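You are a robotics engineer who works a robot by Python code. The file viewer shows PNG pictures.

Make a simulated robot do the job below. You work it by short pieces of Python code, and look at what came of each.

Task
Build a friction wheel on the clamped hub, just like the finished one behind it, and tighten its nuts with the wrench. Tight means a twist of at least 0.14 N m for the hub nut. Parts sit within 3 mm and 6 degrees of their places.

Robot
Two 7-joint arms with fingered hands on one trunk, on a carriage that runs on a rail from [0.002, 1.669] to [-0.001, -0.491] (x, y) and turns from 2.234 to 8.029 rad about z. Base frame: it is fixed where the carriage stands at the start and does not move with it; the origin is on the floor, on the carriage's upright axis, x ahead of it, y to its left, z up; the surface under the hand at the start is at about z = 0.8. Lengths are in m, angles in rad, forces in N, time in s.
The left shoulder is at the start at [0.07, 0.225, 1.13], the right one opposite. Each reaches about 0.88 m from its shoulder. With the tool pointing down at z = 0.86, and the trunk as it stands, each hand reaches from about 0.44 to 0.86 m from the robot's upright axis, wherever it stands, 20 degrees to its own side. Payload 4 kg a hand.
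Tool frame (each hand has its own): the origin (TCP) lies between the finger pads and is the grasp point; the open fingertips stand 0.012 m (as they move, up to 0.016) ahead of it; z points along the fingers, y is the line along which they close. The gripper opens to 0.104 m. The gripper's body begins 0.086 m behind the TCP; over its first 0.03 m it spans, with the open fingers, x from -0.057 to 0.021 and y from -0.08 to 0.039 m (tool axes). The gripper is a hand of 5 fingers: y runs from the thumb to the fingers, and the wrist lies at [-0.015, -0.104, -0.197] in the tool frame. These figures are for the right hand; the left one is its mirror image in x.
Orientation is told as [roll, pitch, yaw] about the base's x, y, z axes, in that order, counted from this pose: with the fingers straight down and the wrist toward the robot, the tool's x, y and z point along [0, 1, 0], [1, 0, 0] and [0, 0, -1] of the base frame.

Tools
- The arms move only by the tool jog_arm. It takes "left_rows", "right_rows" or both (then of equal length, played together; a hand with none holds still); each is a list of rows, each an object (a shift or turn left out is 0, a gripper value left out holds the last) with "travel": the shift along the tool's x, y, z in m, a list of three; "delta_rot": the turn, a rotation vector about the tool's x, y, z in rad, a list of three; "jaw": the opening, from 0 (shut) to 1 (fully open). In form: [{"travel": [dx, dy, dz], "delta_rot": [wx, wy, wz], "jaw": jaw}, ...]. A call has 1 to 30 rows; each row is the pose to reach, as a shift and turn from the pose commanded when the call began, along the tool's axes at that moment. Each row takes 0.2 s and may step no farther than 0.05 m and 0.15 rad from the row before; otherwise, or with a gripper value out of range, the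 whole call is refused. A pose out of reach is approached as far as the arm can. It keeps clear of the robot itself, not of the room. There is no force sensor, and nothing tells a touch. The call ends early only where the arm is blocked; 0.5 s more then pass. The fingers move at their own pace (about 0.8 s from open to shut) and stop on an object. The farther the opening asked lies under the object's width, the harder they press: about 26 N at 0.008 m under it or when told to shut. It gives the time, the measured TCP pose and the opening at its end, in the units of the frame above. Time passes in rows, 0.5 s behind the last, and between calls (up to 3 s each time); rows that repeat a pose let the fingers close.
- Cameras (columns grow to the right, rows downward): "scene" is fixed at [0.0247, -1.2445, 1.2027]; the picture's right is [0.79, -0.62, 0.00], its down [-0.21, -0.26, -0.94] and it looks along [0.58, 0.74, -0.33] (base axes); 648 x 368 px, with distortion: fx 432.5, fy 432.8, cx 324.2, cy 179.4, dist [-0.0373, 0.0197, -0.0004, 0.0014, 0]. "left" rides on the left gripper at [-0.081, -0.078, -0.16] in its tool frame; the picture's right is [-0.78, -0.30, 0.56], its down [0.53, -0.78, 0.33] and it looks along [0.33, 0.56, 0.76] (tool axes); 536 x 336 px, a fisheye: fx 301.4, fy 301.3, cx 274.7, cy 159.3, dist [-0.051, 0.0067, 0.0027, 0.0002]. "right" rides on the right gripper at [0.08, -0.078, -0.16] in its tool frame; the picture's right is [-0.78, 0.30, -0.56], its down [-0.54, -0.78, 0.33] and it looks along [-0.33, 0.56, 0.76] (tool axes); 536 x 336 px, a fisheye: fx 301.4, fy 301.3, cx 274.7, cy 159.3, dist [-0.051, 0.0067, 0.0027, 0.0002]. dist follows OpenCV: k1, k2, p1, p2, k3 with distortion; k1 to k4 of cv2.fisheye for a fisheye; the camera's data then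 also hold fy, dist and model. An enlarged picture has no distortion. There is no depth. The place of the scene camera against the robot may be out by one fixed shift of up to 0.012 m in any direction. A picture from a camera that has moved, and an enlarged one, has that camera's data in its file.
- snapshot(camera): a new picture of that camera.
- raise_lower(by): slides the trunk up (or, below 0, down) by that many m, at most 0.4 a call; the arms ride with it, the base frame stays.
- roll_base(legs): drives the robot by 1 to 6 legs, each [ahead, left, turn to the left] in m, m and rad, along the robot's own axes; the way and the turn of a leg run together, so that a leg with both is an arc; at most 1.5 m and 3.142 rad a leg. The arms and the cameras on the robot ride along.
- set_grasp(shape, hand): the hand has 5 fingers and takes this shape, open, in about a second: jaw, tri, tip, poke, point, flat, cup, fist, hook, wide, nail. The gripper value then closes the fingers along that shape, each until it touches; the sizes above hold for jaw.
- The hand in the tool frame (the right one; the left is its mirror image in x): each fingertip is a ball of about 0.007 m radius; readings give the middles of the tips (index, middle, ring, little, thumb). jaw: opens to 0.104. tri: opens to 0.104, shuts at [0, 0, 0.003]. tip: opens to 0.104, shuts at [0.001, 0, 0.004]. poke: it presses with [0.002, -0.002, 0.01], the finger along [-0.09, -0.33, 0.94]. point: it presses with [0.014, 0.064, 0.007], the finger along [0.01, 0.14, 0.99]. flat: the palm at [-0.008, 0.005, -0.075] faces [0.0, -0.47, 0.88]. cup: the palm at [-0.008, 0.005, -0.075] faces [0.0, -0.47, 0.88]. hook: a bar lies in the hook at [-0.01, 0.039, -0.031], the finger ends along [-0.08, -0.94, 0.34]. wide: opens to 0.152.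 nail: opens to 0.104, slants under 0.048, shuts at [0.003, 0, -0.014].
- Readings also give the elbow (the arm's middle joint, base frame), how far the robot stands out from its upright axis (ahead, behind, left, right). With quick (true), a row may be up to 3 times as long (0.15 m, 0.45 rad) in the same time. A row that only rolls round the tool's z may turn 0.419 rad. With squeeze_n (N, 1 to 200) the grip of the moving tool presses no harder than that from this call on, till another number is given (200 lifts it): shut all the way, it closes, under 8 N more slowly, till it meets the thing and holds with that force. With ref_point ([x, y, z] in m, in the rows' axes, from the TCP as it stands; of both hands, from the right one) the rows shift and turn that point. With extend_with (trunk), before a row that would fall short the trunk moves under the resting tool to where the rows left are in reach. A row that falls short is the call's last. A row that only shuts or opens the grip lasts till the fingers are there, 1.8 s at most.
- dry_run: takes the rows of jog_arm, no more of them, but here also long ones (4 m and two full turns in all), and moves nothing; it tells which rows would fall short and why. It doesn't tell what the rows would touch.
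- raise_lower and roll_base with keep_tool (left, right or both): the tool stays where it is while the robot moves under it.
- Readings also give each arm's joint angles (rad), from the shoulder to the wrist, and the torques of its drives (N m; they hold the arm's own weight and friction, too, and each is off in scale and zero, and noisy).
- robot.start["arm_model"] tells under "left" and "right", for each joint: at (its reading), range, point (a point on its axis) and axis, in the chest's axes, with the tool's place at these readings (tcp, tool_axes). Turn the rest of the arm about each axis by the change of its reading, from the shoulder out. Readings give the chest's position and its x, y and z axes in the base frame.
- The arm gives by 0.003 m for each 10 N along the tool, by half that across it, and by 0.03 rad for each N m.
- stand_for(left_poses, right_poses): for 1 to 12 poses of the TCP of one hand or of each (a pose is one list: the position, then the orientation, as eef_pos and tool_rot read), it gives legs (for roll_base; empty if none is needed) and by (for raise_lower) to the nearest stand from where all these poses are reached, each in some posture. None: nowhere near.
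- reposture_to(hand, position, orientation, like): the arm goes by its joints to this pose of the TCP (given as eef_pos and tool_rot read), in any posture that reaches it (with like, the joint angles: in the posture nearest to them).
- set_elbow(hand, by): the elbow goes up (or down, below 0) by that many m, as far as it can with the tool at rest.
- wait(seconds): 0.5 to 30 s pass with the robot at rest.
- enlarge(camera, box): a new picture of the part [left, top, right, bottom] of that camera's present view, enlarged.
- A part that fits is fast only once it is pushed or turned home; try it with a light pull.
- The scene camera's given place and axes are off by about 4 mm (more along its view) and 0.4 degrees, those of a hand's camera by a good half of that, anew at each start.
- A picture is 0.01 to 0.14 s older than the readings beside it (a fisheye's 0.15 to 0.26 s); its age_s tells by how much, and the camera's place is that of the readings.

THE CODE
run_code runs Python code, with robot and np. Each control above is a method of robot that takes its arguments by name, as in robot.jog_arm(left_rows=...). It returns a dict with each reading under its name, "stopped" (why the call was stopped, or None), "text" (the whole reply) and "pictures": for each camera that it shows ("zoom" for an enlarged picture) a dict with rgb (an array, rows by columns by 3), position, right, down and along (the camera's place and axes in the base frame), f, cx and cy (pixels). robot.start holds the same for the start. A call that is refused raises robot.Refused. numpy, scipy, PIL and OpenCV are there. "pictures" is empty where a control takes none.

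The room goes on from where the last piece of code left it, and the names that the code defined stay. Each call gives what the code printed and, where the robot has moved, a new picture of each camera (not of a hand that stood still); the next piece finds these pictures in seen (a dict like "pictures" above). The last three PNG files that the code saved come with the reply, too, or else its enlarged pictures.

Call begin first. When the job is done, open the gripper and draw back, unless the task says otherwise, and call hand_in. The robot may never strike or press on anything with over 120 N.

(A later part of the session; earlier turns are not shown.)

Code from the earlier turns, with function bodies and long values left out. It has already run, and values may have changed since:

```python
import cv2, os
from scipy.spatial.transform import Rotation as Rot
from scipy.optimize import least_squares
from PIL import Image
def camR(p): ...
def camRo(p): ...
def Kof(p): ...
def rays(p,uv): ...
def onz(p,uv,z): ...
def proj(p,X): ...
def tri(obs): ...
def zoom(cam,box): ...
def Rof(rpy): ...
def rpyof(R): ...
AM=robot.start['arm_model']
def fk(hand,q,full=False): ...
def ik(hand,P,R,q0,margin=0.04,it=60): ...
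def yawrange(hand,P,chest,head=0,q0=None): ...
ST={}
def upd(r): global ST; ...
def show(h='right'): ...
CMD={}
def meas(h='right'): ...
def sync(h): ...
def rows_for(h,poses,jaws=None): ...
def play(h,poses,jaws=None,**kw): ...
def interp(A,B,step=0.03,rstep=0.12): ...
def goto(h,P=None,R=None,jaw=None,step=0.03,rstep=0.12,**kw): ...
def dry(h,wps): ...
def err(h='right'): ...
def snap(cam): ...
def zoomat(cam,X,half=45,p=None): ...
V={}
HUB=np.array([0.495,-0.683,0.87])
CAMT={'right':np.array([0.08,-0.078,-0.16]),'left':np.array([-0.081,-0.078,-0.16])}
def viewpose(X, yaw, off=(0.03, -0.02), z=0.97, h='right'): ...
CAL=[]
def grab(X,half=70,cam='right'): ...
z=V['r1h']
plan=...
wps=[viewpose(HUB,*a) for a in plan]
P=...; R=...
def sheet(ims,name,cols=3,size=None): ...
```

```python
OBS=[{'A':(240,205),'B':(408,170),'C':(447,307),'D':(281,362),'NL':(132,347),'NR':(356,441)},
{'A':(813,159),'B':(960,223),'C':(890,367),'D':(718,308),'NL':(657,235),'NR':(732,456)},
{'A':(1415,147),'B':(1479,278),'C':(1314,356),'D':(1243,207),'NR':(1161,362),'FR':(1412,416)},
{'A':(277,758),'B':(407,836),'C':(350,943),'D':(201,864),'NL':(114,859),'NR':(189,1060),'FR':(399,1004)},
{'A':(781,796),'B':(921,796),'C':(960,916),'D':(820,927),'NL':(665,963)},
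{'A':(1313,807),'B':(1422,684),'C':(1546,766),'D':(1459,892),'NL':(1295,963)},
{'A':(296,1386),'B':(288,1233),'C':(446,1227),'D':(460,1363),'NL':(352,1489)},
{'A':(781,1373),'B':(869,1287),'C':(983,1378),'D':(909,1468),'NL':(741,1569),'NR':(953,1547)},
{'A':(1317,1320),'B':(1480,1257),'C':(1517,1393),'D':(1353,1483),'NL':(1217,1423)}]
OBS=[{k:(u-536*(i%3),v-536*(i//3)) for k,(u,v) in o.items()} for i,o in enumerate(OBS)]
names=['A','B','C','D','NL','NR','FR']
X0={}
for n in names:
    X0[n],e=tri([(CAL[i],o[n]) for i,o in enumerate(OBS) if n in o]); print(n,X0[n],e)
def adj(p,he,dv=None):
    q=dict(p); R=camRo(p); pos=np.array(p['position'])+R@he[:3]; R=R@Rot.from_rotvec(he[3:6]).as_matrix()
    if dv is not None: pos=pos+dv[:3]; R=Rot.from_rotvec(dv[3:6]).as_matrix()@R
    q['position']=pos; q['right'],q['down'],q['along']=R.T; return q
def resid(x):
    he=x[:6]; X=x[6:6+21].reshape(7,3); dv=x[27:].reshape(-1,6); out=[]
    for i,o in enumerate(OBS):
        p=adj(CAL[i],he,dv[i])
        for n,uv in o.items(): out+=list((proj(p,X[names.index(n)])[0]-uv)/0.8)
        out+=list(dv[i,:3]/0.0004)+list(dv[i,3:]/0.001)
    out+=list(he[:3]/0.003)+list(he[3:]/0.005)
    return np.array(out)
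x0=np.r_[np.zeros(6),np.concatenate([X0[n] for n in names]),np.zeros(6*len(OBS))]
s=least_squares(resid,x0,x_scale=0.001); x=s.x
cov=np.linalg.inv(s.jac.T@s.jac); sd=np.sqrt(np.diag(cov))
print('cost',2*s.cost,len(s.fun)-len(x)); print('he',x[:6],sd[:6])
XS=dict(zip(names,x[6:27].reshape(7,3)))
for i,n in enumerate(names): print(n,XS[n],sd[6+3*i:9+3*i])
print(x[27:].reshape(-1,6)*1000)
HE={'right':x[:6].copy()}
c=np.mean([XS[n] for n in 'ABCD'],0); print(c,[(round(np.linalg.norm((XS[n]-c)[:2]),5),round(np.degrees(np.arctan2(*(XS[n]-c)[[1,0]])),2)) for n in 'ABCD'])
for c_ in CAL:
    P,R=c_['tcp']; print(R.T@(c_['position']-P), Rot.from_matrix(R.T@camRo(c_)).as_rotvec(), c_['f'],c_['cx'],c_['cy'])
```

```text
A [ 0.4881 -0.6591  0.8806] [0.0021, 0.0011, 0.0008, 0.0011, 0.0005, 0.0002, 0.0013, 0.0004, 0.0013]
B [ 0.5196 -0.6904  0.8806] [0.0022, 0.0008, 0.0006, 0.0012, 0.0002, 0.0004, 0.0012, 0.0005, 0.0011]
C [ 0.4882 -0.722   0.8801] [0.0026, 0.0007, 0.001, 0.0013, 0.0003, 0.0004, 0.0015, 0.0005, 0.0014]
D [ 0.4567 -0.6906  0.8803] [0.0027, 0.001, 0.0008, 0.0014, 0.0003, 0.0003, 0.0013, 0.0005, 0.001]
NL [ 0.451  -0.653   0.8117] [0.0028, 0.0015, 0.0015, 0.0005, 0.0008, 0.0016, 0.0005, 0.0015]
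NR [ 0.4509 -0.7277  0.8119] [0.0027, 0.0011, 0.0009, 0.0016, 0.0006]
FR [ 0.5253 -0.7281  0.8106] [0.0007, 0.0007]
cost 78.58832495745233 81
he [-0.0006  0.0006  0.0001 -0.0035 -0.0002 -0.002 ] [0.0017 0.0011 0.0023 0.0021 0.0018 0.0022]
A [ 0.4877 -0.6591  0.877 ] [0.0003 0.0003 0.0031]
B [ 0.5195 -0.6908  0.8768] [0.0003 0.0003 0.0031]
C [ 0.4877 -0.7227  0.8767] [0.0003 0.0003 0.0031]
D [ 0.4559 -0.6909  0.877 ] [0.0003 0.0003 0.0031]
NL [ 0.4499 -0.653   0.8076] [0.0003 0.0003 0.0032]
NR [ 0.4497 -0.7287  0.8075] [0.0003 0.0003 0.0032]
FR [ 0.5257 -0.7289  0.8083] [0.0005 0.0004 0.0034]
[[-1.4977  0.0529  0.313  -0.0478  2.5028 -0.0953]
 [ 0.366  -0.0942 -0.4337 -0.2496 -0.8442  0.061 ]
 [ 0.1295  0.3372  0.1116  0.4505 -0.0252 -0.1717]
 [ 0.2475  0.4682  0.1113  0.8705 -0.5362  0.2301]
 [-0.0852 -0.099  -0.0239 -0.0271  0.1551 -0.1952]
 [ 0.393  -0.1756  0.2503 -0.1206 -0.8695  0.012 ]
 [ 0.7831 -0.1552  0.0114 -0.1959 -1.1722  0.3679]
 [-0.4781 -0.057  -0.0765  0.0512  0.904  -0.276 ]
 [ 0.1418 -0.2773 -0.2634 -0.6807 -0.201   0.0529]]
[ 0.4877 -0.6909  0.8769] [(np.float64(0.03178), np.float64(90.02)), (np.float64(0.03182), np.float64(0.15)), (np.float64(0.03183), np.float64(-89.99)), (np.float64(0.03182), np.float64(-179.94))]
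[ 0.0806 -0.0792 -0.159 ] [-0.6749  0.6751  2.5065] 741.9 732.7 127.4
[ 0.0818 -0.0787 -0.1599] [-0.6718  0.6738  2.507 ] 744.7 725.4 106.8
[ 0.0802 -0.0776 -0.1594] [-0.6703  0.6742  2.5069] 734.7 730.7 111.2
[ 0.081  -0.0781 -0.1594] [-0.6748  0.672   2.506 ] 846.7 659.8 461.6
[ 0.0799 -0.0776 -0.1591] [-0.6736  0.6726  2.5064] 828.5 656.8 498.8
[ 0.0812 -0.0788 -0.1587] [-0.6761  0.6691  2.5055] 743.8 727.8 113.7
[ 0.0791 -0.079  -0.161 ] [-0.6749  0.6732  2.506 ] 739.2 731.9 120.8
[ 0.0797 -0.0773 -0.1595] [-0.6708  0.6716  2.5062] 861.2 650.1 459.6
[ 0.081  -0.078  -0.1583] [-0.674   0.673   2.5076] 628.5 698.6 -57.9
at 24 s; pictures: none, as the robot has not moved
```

```python
HUB=np.array([0.4877,-0.6909,0.877])
CAMD={'right':np.array([[-0.78,0.30,-0.56],[-0.54,-0.78,0.33],[-0.33,0.56,0.76]]).T,'left':np.array([[-0.78,-0.30,0.56],[0.53,-0.78,0.33],[0.33,0.56,0.76]]).T}
def lookpose(X,rpy,dist,dirc=(-0.45,0.0,1),h='right'):
    R=Rof(rpy); d=np.array(dirc,float); d/=np.linalg.norm(d)
    return np.array(X)-R@CAMD[h]@d*dist-R@CAMT[h],R
wps=[lookpose(HUB,r_,0.29) for r_ in([0.55,0,0],[0,0.45,0],[-0.45,0,0],[0,-0.55,0],[0,0,0])]
for P,R in wps: print(P)
print(dry('right',wps))
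```

```text
[ 0.4533 -0.8201  0.924 ]
[ 0.5035 -0.7765  0.9889]
[ 0.4533 -0.7211  1.0111]
[ 0.4021 -0.7765  0.9508]
[ 0.4533 -0.7765  0.9846]
every row is in reach
right fingertips at the last pose, as now bent (base frame): [[0.512, -0.77, 0.983], [0.513, -0.787, 0.982], [0.513, -0.804, 0.986], [0.511, -0.819, 1.005], [0.395, -0.776, 0.983]]
at 24 s; pictures: scene
```

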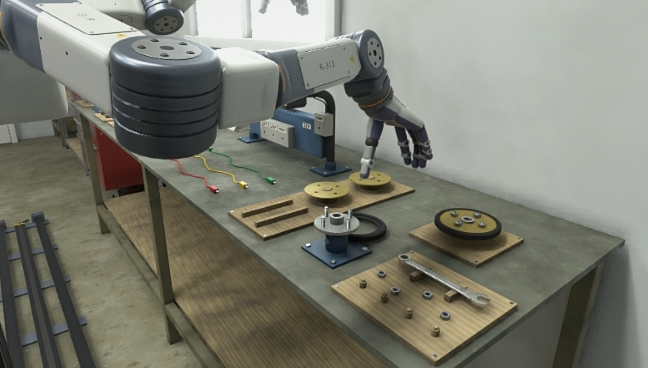

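```python
for P,R in wps:
    r=goto('right',P,R)
    if r.get('stopped'): break
    upd(robot.wait(seconds=1.0))
    print(err(),ST['right_joint angles'],ST['chest position'])
    CAL.append(grab(HUB,60))
def mark(p,X,img=None,col=(255,0,0),r=2):
    img=p['rgb'].copy() if img is None else img
    for u,v in proj(p,X):
        if abs(u)<5000 and abs(v)<5000: cv2.circle(img,(int(round(u*16)),int(round(v*16))),r*16,col,1,cv2.LINE_AA,4)
    return img
sheet([c['rgb'] for c in CAL[9:]],'cal.png')
for c_ in CAL[9:]: print(proj(adj(c_,HE['right']),[XS[n] for n in names]).round(1).tolist())
```

```text
(array([1.7943, 3.2937, 0.2599]), array([ 0.004, -0.003,  0.002])) [0.22, 1.639, -0.756, 1.436, 2.731, -0.689, -0.716] [-0.0003, -0.2917, 1.229]
(array([ 0.6546,  0.9536, -1.1761]), array([ 0.0009, -0.008 ,  0.0006])) [0.826, 1.18, -0.614, 1.518, 1.257, -1.595, 0.171] [0.0006, -0.2905, 1.2285]
(array([ 1.2943, -0.7792, -1.1286]), array([ 0.002, -0.007,  0.004])) [0.562, 1.497, -0.653, 2.281, 0.71, -1.339, 0.7] [0.0005, -0.2905, 1.2285]
(array([ 0.6792, -0.1464,  0.2196]), array([ 0.006 , -0.003 ,  0.0007])) [1.292, 1.976, -1.977, 2.149, -1.08, -0.319, 2.47] [-0.0011, -0.2905, 1.227]
(array([1.1943, 1.1536, 0.6693]), array([ 0.001, -0.009,  0.002])) [-0.281, 2.283, -0.501, 1.986, 0.435, -0.014, 1.745] [-0.0004, -0.2896, 1.2269]
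[[196.3, 229.6], [370.3, 174.2], [421.1, 300.7], [234.3, 367.4], [190.6, 460.9], [425.4, 542.3], [537.6, 326.8]]
[[187.3, 191.8], [377.3, 158.0], [417.1, 324.1], [233.0, 367.6], [125.9, 291.6], [354.9, 413.8], [485.2, 218.6]]
[[209.3, 177.9], [371.5, 172.2], [393.1, 334.8], [236.2, 365.2], [-53.2, 303.5], [192.7, 458.4], [331.9, 260.3]]
[[186.5, 192.4], [344.8, 207.0], [416.5, 325.5], [258.6, 328.1], [-34.1, 456.7], [266.5, 593.5], [357.2, 413.8]]
[[188.0, 192.8], [370.4, 172.0], [417.0, 325.9], [234.5, 364.5], [50.9, 378.4], [304.8, 504.4], [428.5, 302.5]]
at 38 s; pictures: scene, right, cal.png
```

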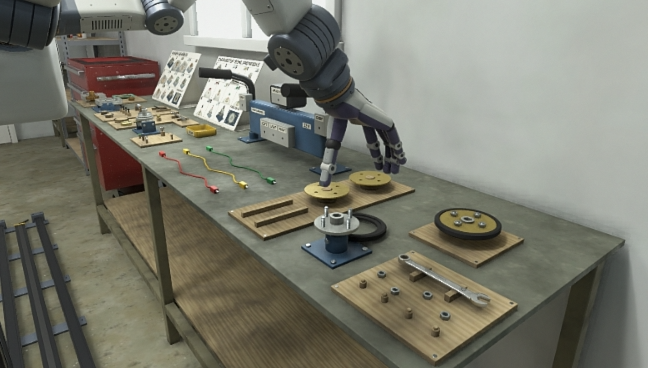

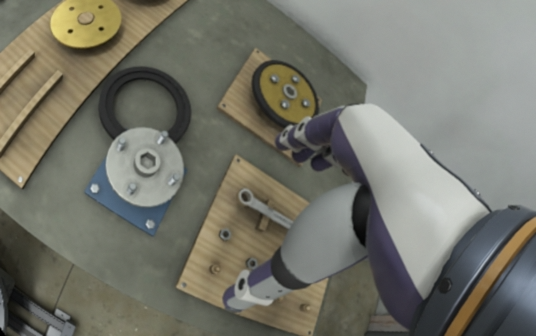

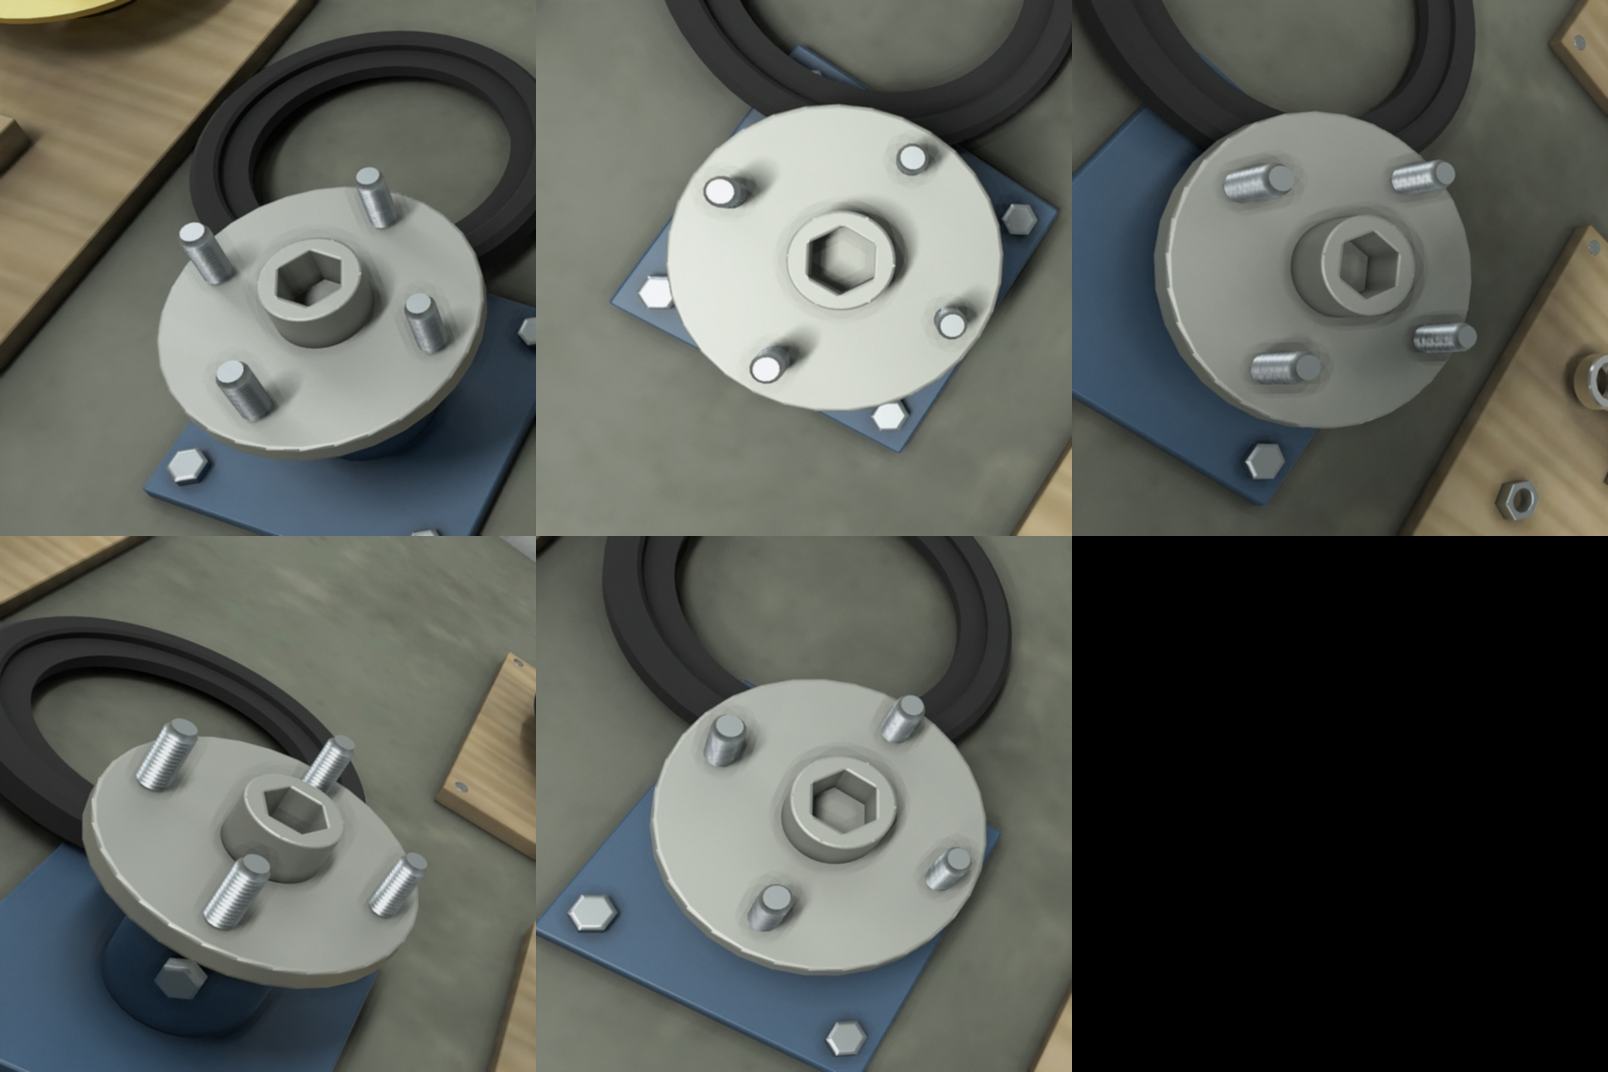

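```python
O2=[{'A':(191,232),'B':(368,175),'C':(419,303),'D':(230,371),'NL':(186,465)},
{'A':(720,190),'B':(913,157),'C':(952,324),'D':(766,369),'NR':(889,415),'FR':(1020,218)},
{'A':(1281,178),'B':(1443,174),'C':(1465,336),'D':(1308,368),'NR':(1265,461)},
{'A':(183,726),'B':(342,742),'C':(415,861),'D':(254,864)},
{'A':(730,727),'B':(911,706),'C':(958,860),'D':(776,898),'NL':(592,912),'NR':(846,1038)}]
OBS=OBS[:9]+[{k:(u-536*(i%3),v-536*(i//3)) for k,(u,v) in o.items()} for i,o in enumerate(O2)]
def resid(x):
    he=x[:6]; X=x[6:6+21].reshape(7,3); dv=x[27:].reshape(-1,6); out=[]
    for i,o in enumerate(OBS):
        p=adj(CAL[i],he,dv[i]); k=5 if i==0 else 1
        for n,uv in o.items(): out+=list((proj(p,X[names.index(n)])[0]-uv)/0.8)
        out+=list(dv[i,:3]/0.0004/k)+list(dv[i,3:]/0.001/k)
    out+=list(he[:3]/0.003)+list(he[3:]/0.005)
    return np.array(out)
x0=np.r_[np.zeros(6),np.concatenate([XS[n] for n in names]),np.zeros(6*len(OBS))]
s=least_squares(resid,x0,x_scale=0.001); x=s.x
cov=np.linalg.inv(s.jac.T@s.jac); sd=np.sqrt(np.diag(cov))
print('cost',2*s.cost,len(s.fun)-len(x)); print('he',x[:6],sd[:6])
XS=dict(zip(names,x[6:27].reshape(7,3)))
for i,n in enumerate(names): print(n,XS[n],sd[6+3*i:9+3*i])
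DV=x[27:].reshape(-1,6); print(DV*1000)
HE={'right':x[:6].copy()}
CA=[adj(CAL[i],HE['right'],DV[i]) for i in range(len(CAL))]
c=np.mean([XS[n] for n in 'ABCD'],0); print(c,[(round(np.linalg.norm((XS[n]-c)[:2]),5),round(np.degrees(np.arctan2(*(XS[n]-c)[[1,0]])),2)) for n in 'ABCD'])
HUB=c.copy()
def circ(c,r,n=48,N=(0,0,1)):
    N=np.array(N,float);N/=np.linalg.norm(N);a=np.cross(N,[0,1,0]);a/=np.linalg.norm(a);b=np.cross(N,a)
    t=np.linspace(0,2*np.pi,n,endpoint=False)
    return np.array(c)+r*(np.outer(np.cos(t),a)+np.outer(np.sin(t),b))
def draw(img,p,X,col=(255,0,0),closed=True,sc=1):
    uv=proj(p,X); uv=np.clip(uv,-3000,3000)
    cv2.polylines(img,[np.round(((uv+0.5)*sc-0.5)*16).astype(np.int32)],closed,col,1,cv2.LINE_AA,4); return img
ims=[]
for i in (9,11,12,10):
    p=CA[i]; im=cv2.resize(p['rgb'],None,fx=1.5,fy=1.5,interpolation=cv2.INTER_CUBIC)
    draw(im,p,circ(HUB-[0,0,0.02],0.045),sc=1.5); draw(im,p,circ(HUB-[0,0,0.006],0.014),(0,255,0),sc=1.5); draw(im,p,circ(HUB-[0,0,0.02],0.014),(0,255,0),sc=1.5)
    for n in 'ABCD':
        draw(im,p,circ(XS[n],0.003),(0,0,255),sc=1.5); draw(im,p,circ(XS[n]-[0,0,0.02],0.004),(0,0,255),sc=1.5)
    ims.append(im)
sheet(ims,'o.png',2)
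```

```text
cost 96.28476889995652 133
he [-0.0007  0.0007  0.0004 -0.0028  0.0001 -0.0019] [0.0006 0.0005 0.0008 0.0018 0.0016 0.0019]
A [ 0.4875 -0.6591  0.8772] [0.0002 0.0002 0.0005]
B [ 0.5194 -0.6908  0.8769] [0.0003 0.0002 0.0006]
C [ 0.4876 -0.7228  0.8768] [0.0002 0.0003 0.0006]
D [ 0.4557 -0.6909  0.8771] [0.0002 0.0002 0.0005]
NL [ 0.4497 -0.653   0.8079] [0.0003 0.0003 0.0007]
NR [ 0.4496 -0.7287  0.8082] [0.0003 0.0003 0.0007]
FR [ 0.5256 -0.7289  0.8083] [0.0004 0.0003 0.0011]
[[-2.3273  0.5878  2.2688 -1.7517  2.025  -0.9578]
 [ 0.1492 -0.1651 -0.2135 -0.3616 -0.3911  0.0774]
 [-0.0069  0.1924  0.3375  0.244   0.2991 -0.1151]
 [ 0.0838  0.4341  0.2119  0.9549 -0.2825  0.2956]
 [-0.2319 -0.0638  0.054   0.0983  0.3272 -0.1727]
 [ 0.2233 -0.0604  0.4042  0.0643 -0.5644 -0.0164]
 [ 0.7098 -0.0189  0.1384  0.0025 -0.9943  0.3443]
 [-0.5938  0.0175  0.0099  0.0162  1.0638 -0.2699]
 [-0.1161 -0.2481 -0.0516 -0.6407  0.3503  0.0497]
 [ 0.552   0.0089 -0.2909 -0.2811 -0.8223 -0.8713]
 [-0.1047 -0.2391 -0.4153 -0.4413  0.0271  0.2956]
 [ 0.0894  0.0629 -0.0971  0.1822 -0.3115  0.1199]
 [ 0.1962 -0.4628 -0.0582 -0.5014  0.0261 -0.5562]
 [-0.8574  0.5189 -0.1201  0.7987  1.6161  0.3213]]
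[ 0.4876 -0.6909  0.877 ] [(np.float64(0.03184), np.float64(90.04)), (np.float64(0.03187), np.float64(0.11)), (np.float64(0.03188), np.float64(-89.93)), (np.float64(0.03189), np.float64(-179.95))]
at 38 s; pictures: o.png
```

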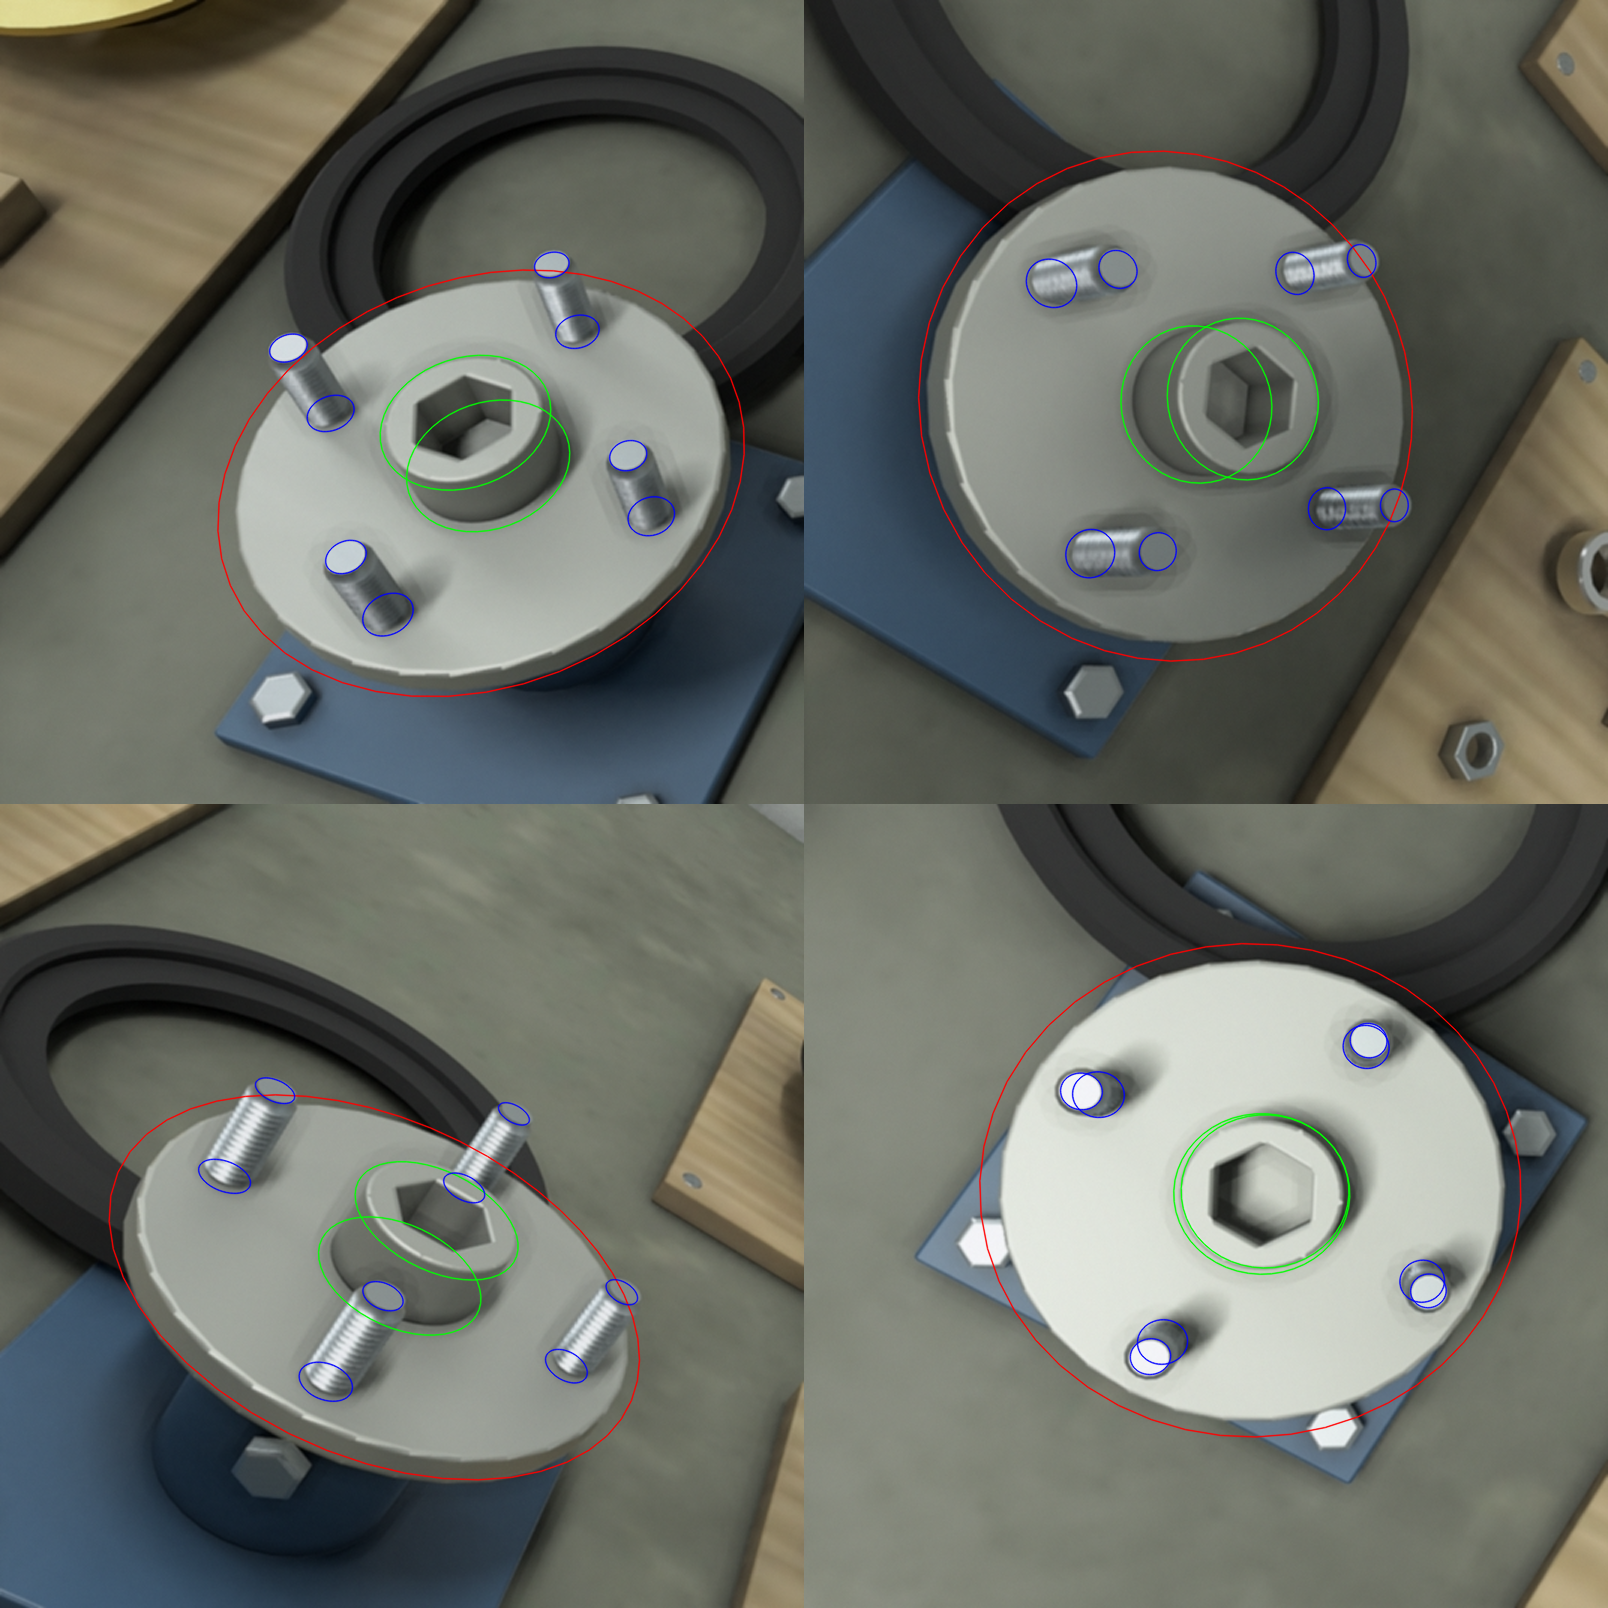

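```python
def G(X,half=70,cam='right'):
    z=grab(X,half,cam); a=adj(z,HE[cam]); a['full']=adj(z['full'],HE[cam]); return a
D1=np.array([0.617,-0.497,0.838]); D2=np.array([0.757,-0.497,0.838]); RG=np.array([0.58,-0.65,0.815])
wps=[viewpose(D1,0,(0.10,0.0),0.95),viewpose(D1+[0.03,0,0],0,(0.04,-0.0),0.95),viewpose(D2,-0.4,(0.08,-0.02),0.95)]
for P,R in wps: print(P)
print(dry('right',wps))
VD=[]
for P,R in wps:
    r=goto('right',P,R)
    if r.get('stopped'): break
    upd(robot.wait(seconds=1.0))
    print(err(),ST['right_joint angles'],ST['chest position'])
    VD.append((G(D1,70),G(D2,70)))
sheet([v[0]['rgb'] for v in VD]+[v[1]['rgb'] for v in VD],'o.png')
```

```text
[ 0.595 -0.577  0.95 ]
[ 0.685 -0.577  0.95 ]
[ 0.7318 -0.5515  0.95  ]
every row is in reach
right fingertips at the last pose, as now bent (base frame): [[0.788, -0.567, 0.95], [0.782, -0.583, 0.949], [0.776, -0.599, 0.953], [0.768, -0.612, 0.972], [0.678, -0.527, 0.951]]
(array([0.2, 0.8, 0.9]), array([ 0.002, -0.007,  0.   ])) [-0.969, 2.438, 0.422, 1.827, 0.951, -0.482, 1.529] [-0.0006, -0.2897, 1.2271]
(array([-0.8,  2.3,  3. ]), array([ 0.002, -0.006,  0.002])) [-1.148, 2.538, 0.585, 1.45, 1.391, -0.449, 1.063] [-0.0009, -0.2901, 1.2268]
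(array([-41.5928, -20.0152,   2.8   ]), array([-0.0001, -0.0093,  0.349 ])) [-1.154, 2.564, 0.588, 1.435, 1.372, -0.48, 1.138] [-0.0009, -0.2901, 1.2268]
at 45 s; pictures: scene, right, o.png
```

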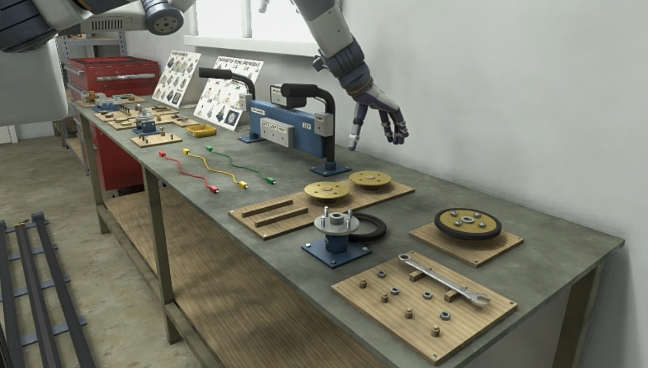

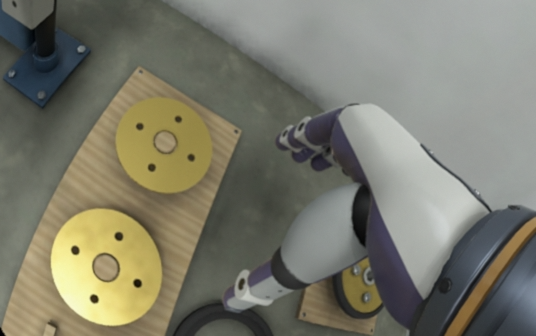

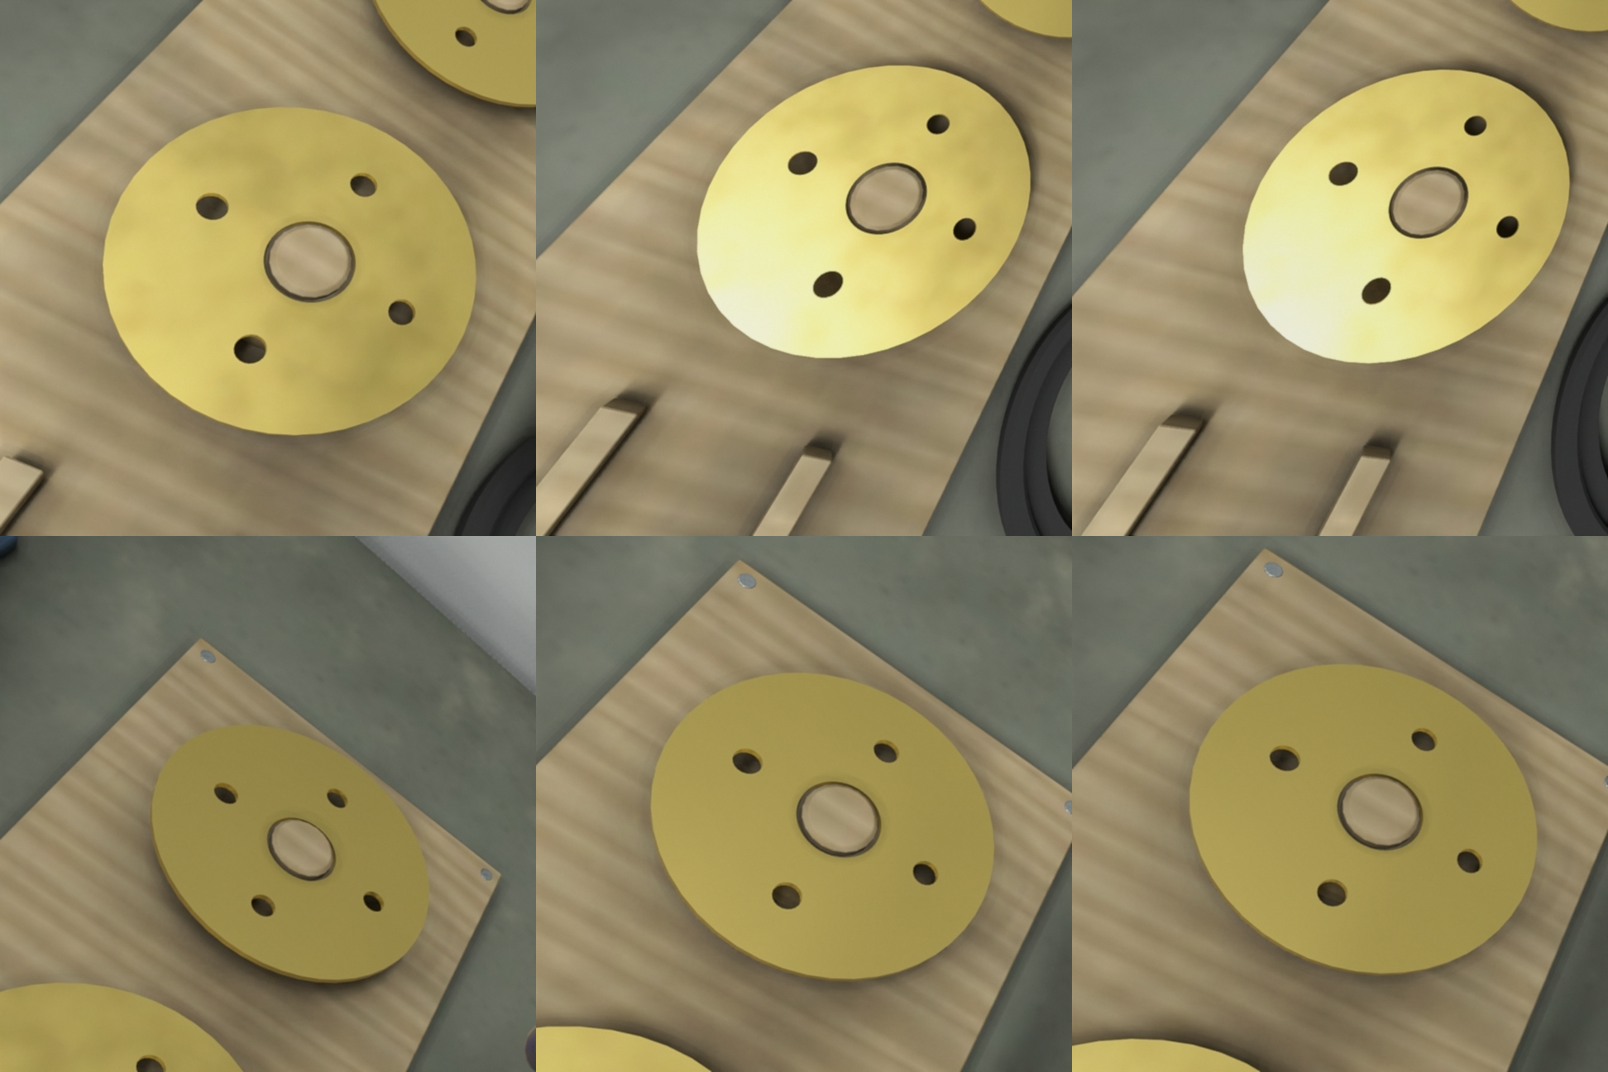

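```python
print(r['text']); print(r.keys())
from scipy.ndimage import map_coordinates, gaussian_filter
def edgefit(views,model,x0,w=(8,4,2.5),prior=None,verbose=True,chan=None,mask=None,xs=1e-3):
    # model(x) -> list of (points Nx3, tangents-next Nx3); returns x
    x=np.array(x0,float)
    ims=[gaussian_filter(p['rgb'].astype(float),(1,1,0)) for p in views]
    for ww in w:
        T=[]
        for vi,(p,im) in enumerate(zip(views,ims)):
            X,Xn=model(x,p); uv=proj(p,X); t=proj(p,Xn)-uv; t/=np.linalg.norm(t,axis=1,keepdims=True)+1e-12; n=np.c_[t[:,1],-t[:,0]]
            ss=np.arange(-ww-1,ww+1.01,0.25); pts=uv[:,None]+ss[None,:,None]*n[:,None]
            pr=np.stack([map_coordinates(im[...,c],[pts[...,1],pts[...,0]],order=1,mode='nearest') for c in range(3)],-1)
            if chan is not None: pr=(pr@np.array(chan,float))[...,None]
            g=np.linalg.norm(pr[:,8:]-pr[:,:-8],axis=-1); s2=ss[4:-4]; k=g.argmax(1); gm=g.max(1)
            ok=(k>0)&(k<len(s2)-1)&(gm>6)&(uv[:,0]>3)&(uv[:,1]>3)&(uv[:,0]<im.shape[1]-4)&(uv[:,1]<im.shape[0]-4)
            if mask is not None: ok&=mask(p,uv)
            T.append((ok,uv+s2[k][:,None]*n,n))
        def f(x):
            o=[((proj(p,model(x,p)[0])-e)*n).sum(1)[ok] for p,(ok,e,n) in zip(views,T)]
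            if prior is not None: o.append(prior(x))
            return np.concatenate(o)
        s=least_squares(f,x,loss='cauchy',f_scale=0.7,x_scale=xs); x=s.x
    if verbose: print('n',len(s.fun),'med',np.median(abs(s.fun)).round(2),'inl',(abs(s.fun)<1).mean().round(2))
    return x
def cpts(c,r,n,R=np.eye(3),a0=0,a1=2*np.pi):
    t=np.linspace(a0,a1,n,endpoint=False)
    f=lambda t:np.array(c)+r*np.c_[np.cos(t),np.sin(t),0*t]@R.T
    return f(t),f(t+0.02)
def cat(L): return np.vstack([a for a,b in L]),np.vstack([b for a,b in L])
def discpts(c,R,ro=0.0525,ri=0.0135,rh=0.0045,rb=0.03182):
    return cat([cpts(c,ro,120,R),cpts(c,ri,40,R)]+[cpts(np.array(c)+R@[rb*np.cos(a),rb*np.sin(a),0],rh,20,R) for a in np.arange(4)*np.pi/2])
def dots(img,p,X,col=(255,0,0),sc=1):
    for u,v in proj(p,X):
        if abs(u)<3000 and abs(v)<3000: cv2.circle(img,(int(((u+.5)*sc-.5)*16),int(((v+.5)*sc-.5)*16)),12,col,-1,cv2.LINE_AA,4)
    return img
Rz=lambda a:Rot.from_euler('z',a).as_matrix()
for nm,k,hs in (('D1',0,[[(212,206),(363,185),(401,312),(250,349)],[(266,162),(402,124),(428,229),(292,284)]]),('D2',1,[[(226,257),(337,262),(373,365),(262,369)],[(211,225),(350,215),(389,337),(250,360)]])):
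    H=np.array([tri([(VD[j][k],hs[j][i]) for j in range(2)])[0] for i in range(4)]); print(H,H.mean(0))
    c=H.mean(0); a=np.arctan2(*(H[1]-H[3])[[1,0]])
    ro=np.linalg.norm(onz(VD[0][k],[(104,268),(152,270)][k],c[2])-c)
    m=lambda x,p:discpts(x[:3],Rz(x[3]),x[4],x[5],x[6],x[7])
    xx=edgefit([VD[j][k] for j in range(3)],m,np.r_[c,a,ro,0.0135,0.0045,0.0318]); print(nm,xx,ro)
    globals()[nm+'f']=xx
sheet([dots(VD[j][k]['rgb'].copy(),VD[j][k],m([D1f,D2f][k],0)[0]) for k in (0,1) for j in range(3)],'o.png')
```

```text
time: 43.9
left_eef_pos: [0.6228, -0.3175, 1.2355]
left_tool_rot: [0.0, 0.0, -0.001]
left_opening: 0.1037
left_shape: jaw
left_fingertips: [[-0.0062, 0.0579, 0.0021], [0.0108, 0.0589, 0.0047], [0.0279, 0.0604, 0.001], [0.0424, 0.0578, -0.0187], [0.0005, -0.0591, 0.0015]]
left_joint angles: [1.569, 0.021, -0.869, 1.3, 0.712, -1.902, 0.883]
left_joint torques: [16.08, -1.18, 10.68, 3.45, -0.21, 0.85, 0.03]
left_elbow: [0.4101, -0.0725, 1.2388]
right_eef_pos: [0.6904, -0.571, 0.9527]
right_tool_rot: [0.004, -0.008, -0.051]
right_opening: 0.1036
right_shape: jaw
right_fingertips: [[0.006, 0.0576, 0.0024], [-0.0108, 0.0596, 0.0041], [-0.028, 0.0586, 0.0004], [-0.0427, 0.0571, -0.0193], [-0.0004, -0.0586, 0.0024]]
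right_joint angles: [-1.154, 2.562, 0.588, 1.435, 1.374, -0.48, 1.138]
right_joint torques: [17.38, 1.66, 4.47, -5.4, -0.4, 0.34, -0.1]
right_elbow: [0.3407, -0.6938, 1.3265]
right hand out of reach, approached as far as the arm can: row 1 (row 1: joint 1, 2 at its end (1 is at the shoulder); short by 0.007 m and 0.052 rad)
right joints allow a turn about the tool's z of: [0.0, -0.175]
trunk travel left (down, up): [-0.723, 0.217]
robot x, y, heading: [-0.0023, -0.2902, -0.001]
stands out: [0.766, 0.228, 2.18, 0.48]
chest position: [-0.0007, -0.2896, 1.2268]
chest axes: [[1.0, -0.0017, -0.0003], [0.0017, 1.0, -0.0005], [0.0003, 0.0005, 1.0]]
dict_keys(['stopped', 'text', 'time', 'left_eef_pos', 'left_tool_rot', 'left_opening', 'left_shape', 'left_fingertips', 'left_joint angles', 'left_joint torques', 'left_elbow', 'right_eef_pos', 'right_tool_rot', 'right_opening', 'right_shape', 'right_fingertips', 'right_joint angles', 'right_joint torques', 'right_elbow', 'right hand out of reach, approached as far as the arm can', "right joints allow a turn about the tool's z of", 'trunk travel left (down, up)', 'robot x, y, heading', 'stands out', 'chest position', 'chest axes', 'pictures'])
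[[ 0.6176 -0.4636  0.8306]
 [ 0.6495 -0.496   0.8306]
 [ 0.6171 -0.528   0.8314]
 [ 0.5852 -0.4959  0.8308]] [ 0.6174 -0.4959  0.8308]
n 570 med 0.28 inl 0.88
D1 [ 0.6187 -0.4966  0.8274  0.0008  0.0543  0.0136  0.0043  0.0326] 0.05278190453775283
[[ 0.7584 -0.4639  0.8306]
 [ 0.791  -0.4961  0.83  ]
 [ 0.7581 -0.5281  0.8308]
 [ 0.7257 -0.4958  0.831 ]] [ 0.7583 -0.496   0.8306]
n 550 med 0.42 inl 0.77
D2 [ 0.7611 -0.4965  0.8273  0.0012  0.0542  0.0125  0.0041  0.0325] 0.053073623253150834
at 45 s; pictures: o.png
```

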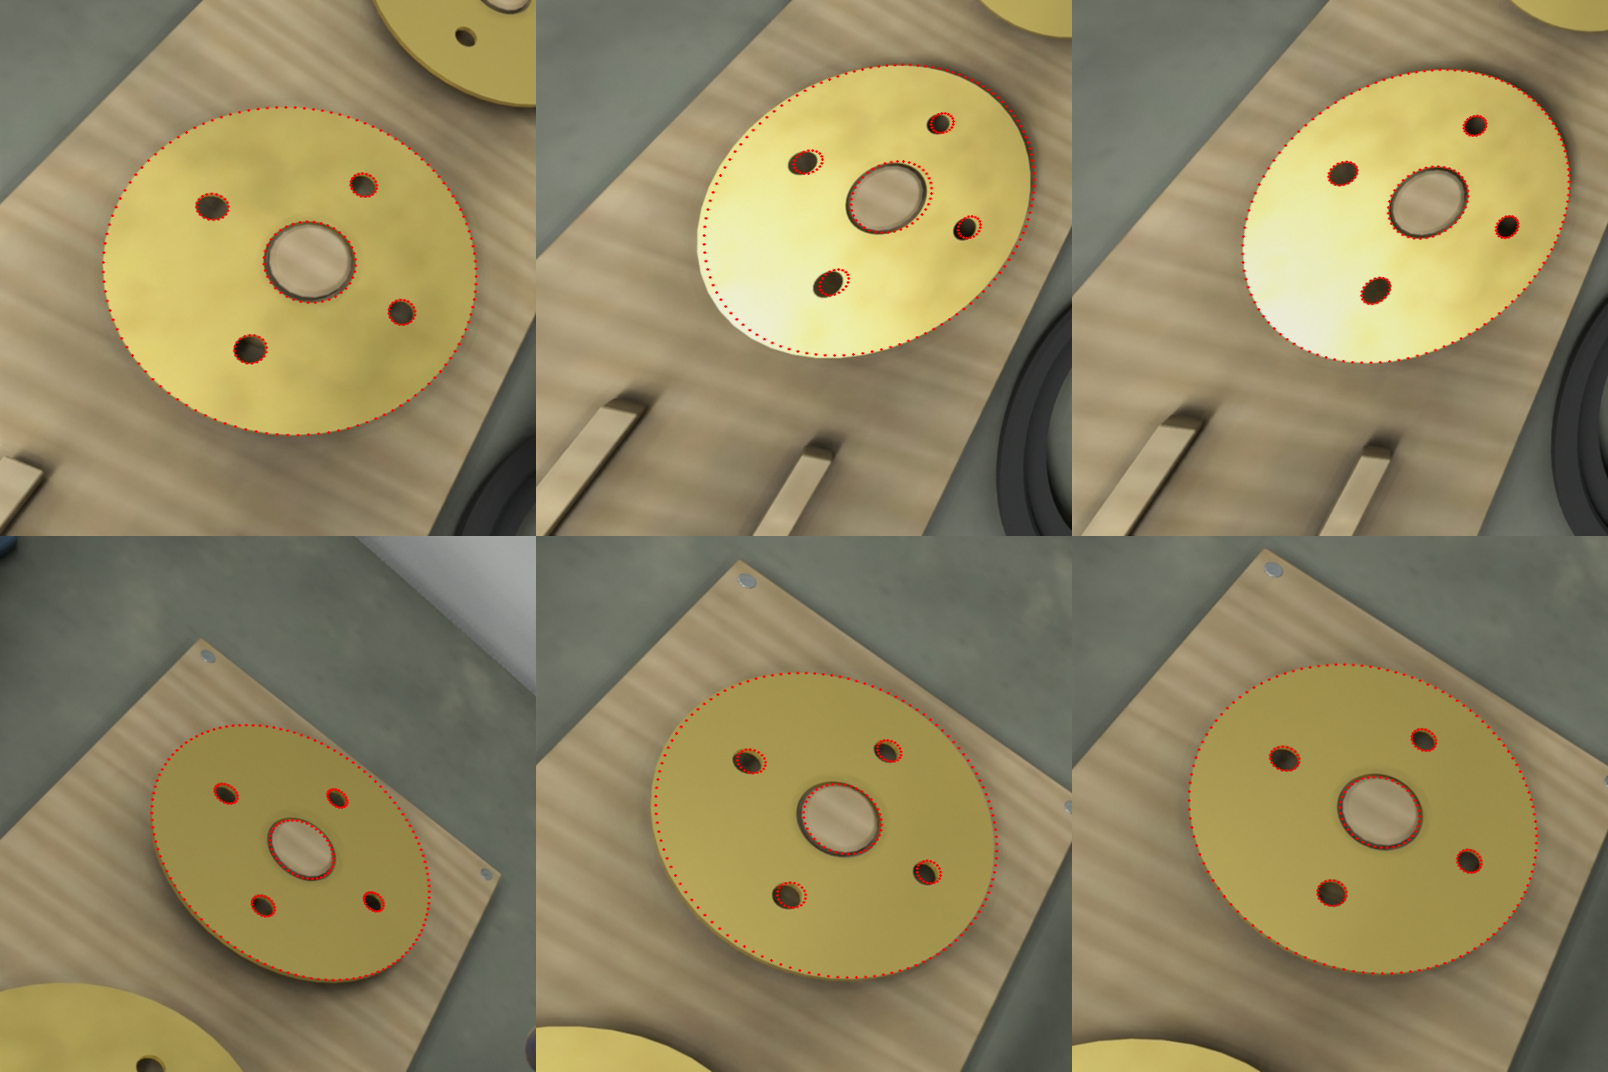

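```python
def upd(r):
    global ST
    if 'right_eef_pos' in r: ST=r
    if r.get('stopped'): print('STOPPED:',r['stopped'])
    std=('stopped','text','time','pictures','trunk travel left (down, up)','robot x, y, heading','stands out','chest position','chest axes')
    ex={k:v for k,v in r.items() if k not in std and not k.startswith(('left_','right_')) and 'joints allow' not in k}
    if ex: print('NOTE:',ex)
    r['short']=bool(r.get('stopped')) or any('out of reach' in k or 'short' in k for k in ex)
    return r
def play(h,poses,jaws=None,**kw):
    r=None;i=0
    while i<len(poses):
        j=i
        while j<len(poses) and j-i<30 and (j==i or np.linalg.norm(Rot.from_matrix(CMD[h][1].T@poses[j][1]).as_rotvec())<2.7): j+=1
        r=upd(robot.jog_arm(**{h+'_rows':rows_for(h,poses[i:j],None if jaws is None else jaws[i:j])},**kw))
        CMD[h]=(np.array(poses[j-1][0]),np.array(poses[j-1][1]))
        if r['short']:
            sync(h); raise RuntimeError('move fell short')
        i=j
    return r
def chest(): 
    U,s,Vt=np.linalg.svd(np.array(ST['chest axes']).T); return np.array(ST['chest position']),U@Vt
def margin(h,q):
    rg=np.array(AM[h]['range']); return np.minimum(q-rg[:,0],rg[:,1]-q)
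def postures(h,P,R,n=40,seed=0,ch=None):
    c,Rc=chest() if ch is None else ch; rng=np.random.default_rng(seed); rg=np.array(AM[h]['range']); out=[]
    for k in range(n):
        q0=rg[:,0]+(0.15+0.7*rng.random(7))*(rg[:,1]-rg[:,0])
        q,ok=ik(h,Rc.T@(P-c),Rc.T@R,q0,it=80)
        if ok: out.append((margin(h,q).min(),q,Rc@fk(h,q,True)[2][3]+c))
    return sorted(out,key=lambda t:-t[0])
def repost(h,P,R,like=None):
    R=Rof(R) if np.shape(R)==(3,) else R
    kw={} if like is None else {'like':[float(v) for v in like]}
    r=upd(robot.reposture_to(hand=h,position=[float(v) for v in P],orientation=[float(v) for v in rpyof(R)],**kw))
    CMD[h]=(np.array(P,float),R); print('repost err',err(h),ST[h+'_joint angles']); return r
sync('right')
for P in ([0.55,-0.65,0.98],[0.617,-0.496,0.835],[0.758,-0.496,0.835],[0.488,-0.69,0.86]):
    print(P)
    for m_,q,e in postures('right',np.array(P),Rof([0,0,0]),25)[:5]: print('  ',round(m_,2),q.round(2),e.round(2))
```

```text
[0.55, -0.65, 0.98]
   0.58 [ 0.58  1.1  -0.49  1.93  0.91 -1.28  0.57] [ 0.17 -0.81  1.1 ]
   0.58 [ 0.5   1.02 -0.35  1.93  0.86 -1.36  0.5 ] [ 0.17 -0.8   1.07]
   0.58 [ 1.47  1.3  -1.61  1.93 -2.09  0.96 -2.34] [ 0.18 -0.84  1.22]
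   0.52 [ 0.43  0.85 -0.17  1.93  0.77 -1.49  0.38] [ 0.18 -0.77  1.03]
   0.44 [ 0.6   1.12 -0.52  1.93 -2.23  1.26 -2.56] [ 0.17 -0.82  1.11]
[0.617, -0.496, 0.835]
   0.89 [ 0.99  0.76 -1.34  1.62  0.6  -1.03  1.04] [ 0.29 -0.73  1.09]
   0.7 [ 0.45  0.35 -0.39  1.62  0.25 -1.3   0.4 ] [ 0.23 -0.62  0.94]
   0.58 [ 0.4   0.18 -0.2   1.62  0.12 -1.34  0.2 ] [ 0.22 -0.57  0.92]
   0.56 [ 1.46  0.72 -2.    1.62  0.7  -0.81  1.4 ] [ 0.33 -0.73  1.19]
   0.43 [ 1.49  0.71 -2.05  1.62 -2.43  0.79 -1.71] [ 0.34 -0.72  1.2 ]
[0.758, -0.496, 0.835]
   0.8 [ 1.16  0.4  -1.36  0.86  0.88 -0.81  0.64] [ 0.36 -0.63  1.1 ]
   0.7 [ 1.37  0.39 -1.87  0.86  1.19 -0.63  0.79] [ 0.38 -0.63  1.16]
   0.64 [ 0.91  0.23 -0.59  0.86  0.41 -1.    0.32] [ 0.34 -0.58  1.03]
   0.56 [ 0.86  0.16 -0.38  0.86  0.26 -1.03  0.21] [ 0.34 -0.56  1.02]
   0.47 [ 1.46  0.36 -2.1   0.86  1.34 -0.54  0.84] [ 0.39 -0.62  1.18]
[0.488, -0.69, 0.86]
   0.57 [ 0.03  0.43  0.31  1.95  0.53 -1.43 -0.11] [ 0.1  -0.66  0.92]
   0.57 [ 0.79  1.41 -1.25  1.95  0.76 -0.7   0.89] [ 0.12 -0.85  1.18]
   0.57 [ 1.28  1.42 -1.79  1.95  0.73 -0.65  0.98] [ 0.14 -0.85  1.2 ]
   0.57 [-0.06  0.98 -0.06  1.95  0.74 -1.07  0.39] [ 0.08 -0.8   1.03]
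   0.57 [ 0.02  0.44  0.3   1.95  0.54 -1.42 -0.09] [ 0.09 -0.67  0.92]
at 45 s; pictures: none, as the robot has not moved
```

```python
repost('right',[0.58,-0.62,0.97],[0,0,0],like=[0.8,0.95,-0.9,1.85,0.85,-1.2,0.75])
r=upd(robot.set_grasp(shape='wide',hand='right')); print(r['right_opening'],r['right_fingertips'])
ims=[]
for j in (1.0,0.8,0.7,0.6):
    r=goto('right',jaw=j); upd(robot.wait(seconds=0.5)); print(j,ST['right_opening'],ST['right_fingertips'])
    ims.append(zoomat('scene',meas()[0]+[0,0,0.03],54)['rgb'])
sheet(ims,'o.png',2)
```

```text
repost err (array([-0.3,  1. , -0.1]), array([-0.003,  0.   , -0.003])) [0.822, 1.058, -0.792, 1.861, 0.876, -1.236, 0.668]
0.151 [[0.0062, 0.0823, -0.0129], [-0.0107, 0.0819, -0.0134], [-0.0277, 0.0815, -0.0137], [-0.0444, 0.0747, -0.0352], [-0.0004, -0.0835, -0.0153]]
1.0 0.1519 [[0.0057, 0.0819, -0.0145], [-0.0107, 0.0828, -0.0145], [-0.028, 0.0835, -0.0168], [-0.0442, 0.0756, -0.0356], [-0.0004, -0.0835, -0.0153]]
0.8 0.1225 [[0.006, 0.0666, -0.0023], [-0.0111, 0.0681, -0.0004], [-0.0267, 0.0681, -0.005], [-0.0427, 0.0651, -0.025], [-0.0007, -0.0682, -0.0041]]
0.7 0.1032 [[0.0056, 0.0545, 0.0042], [-0.0109, 0.0602, 0.0038], [-0.0277, 0.0608, -0.0001], [-0.0428, 0.0582, -0.02], [-0.0002, -0.061, 0.0007]]
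0.6 0.095 [[0.0063, 0.0487, 0.006], [-0.011, 0.0525, 0.0043], [-0.0266, 0.0526, 0.0001], [-0.0428, 0.0524, -0.0173], [0.0006, -0.054, 0.0022]]
at 57 s; pictures: scene, right, o.png
```

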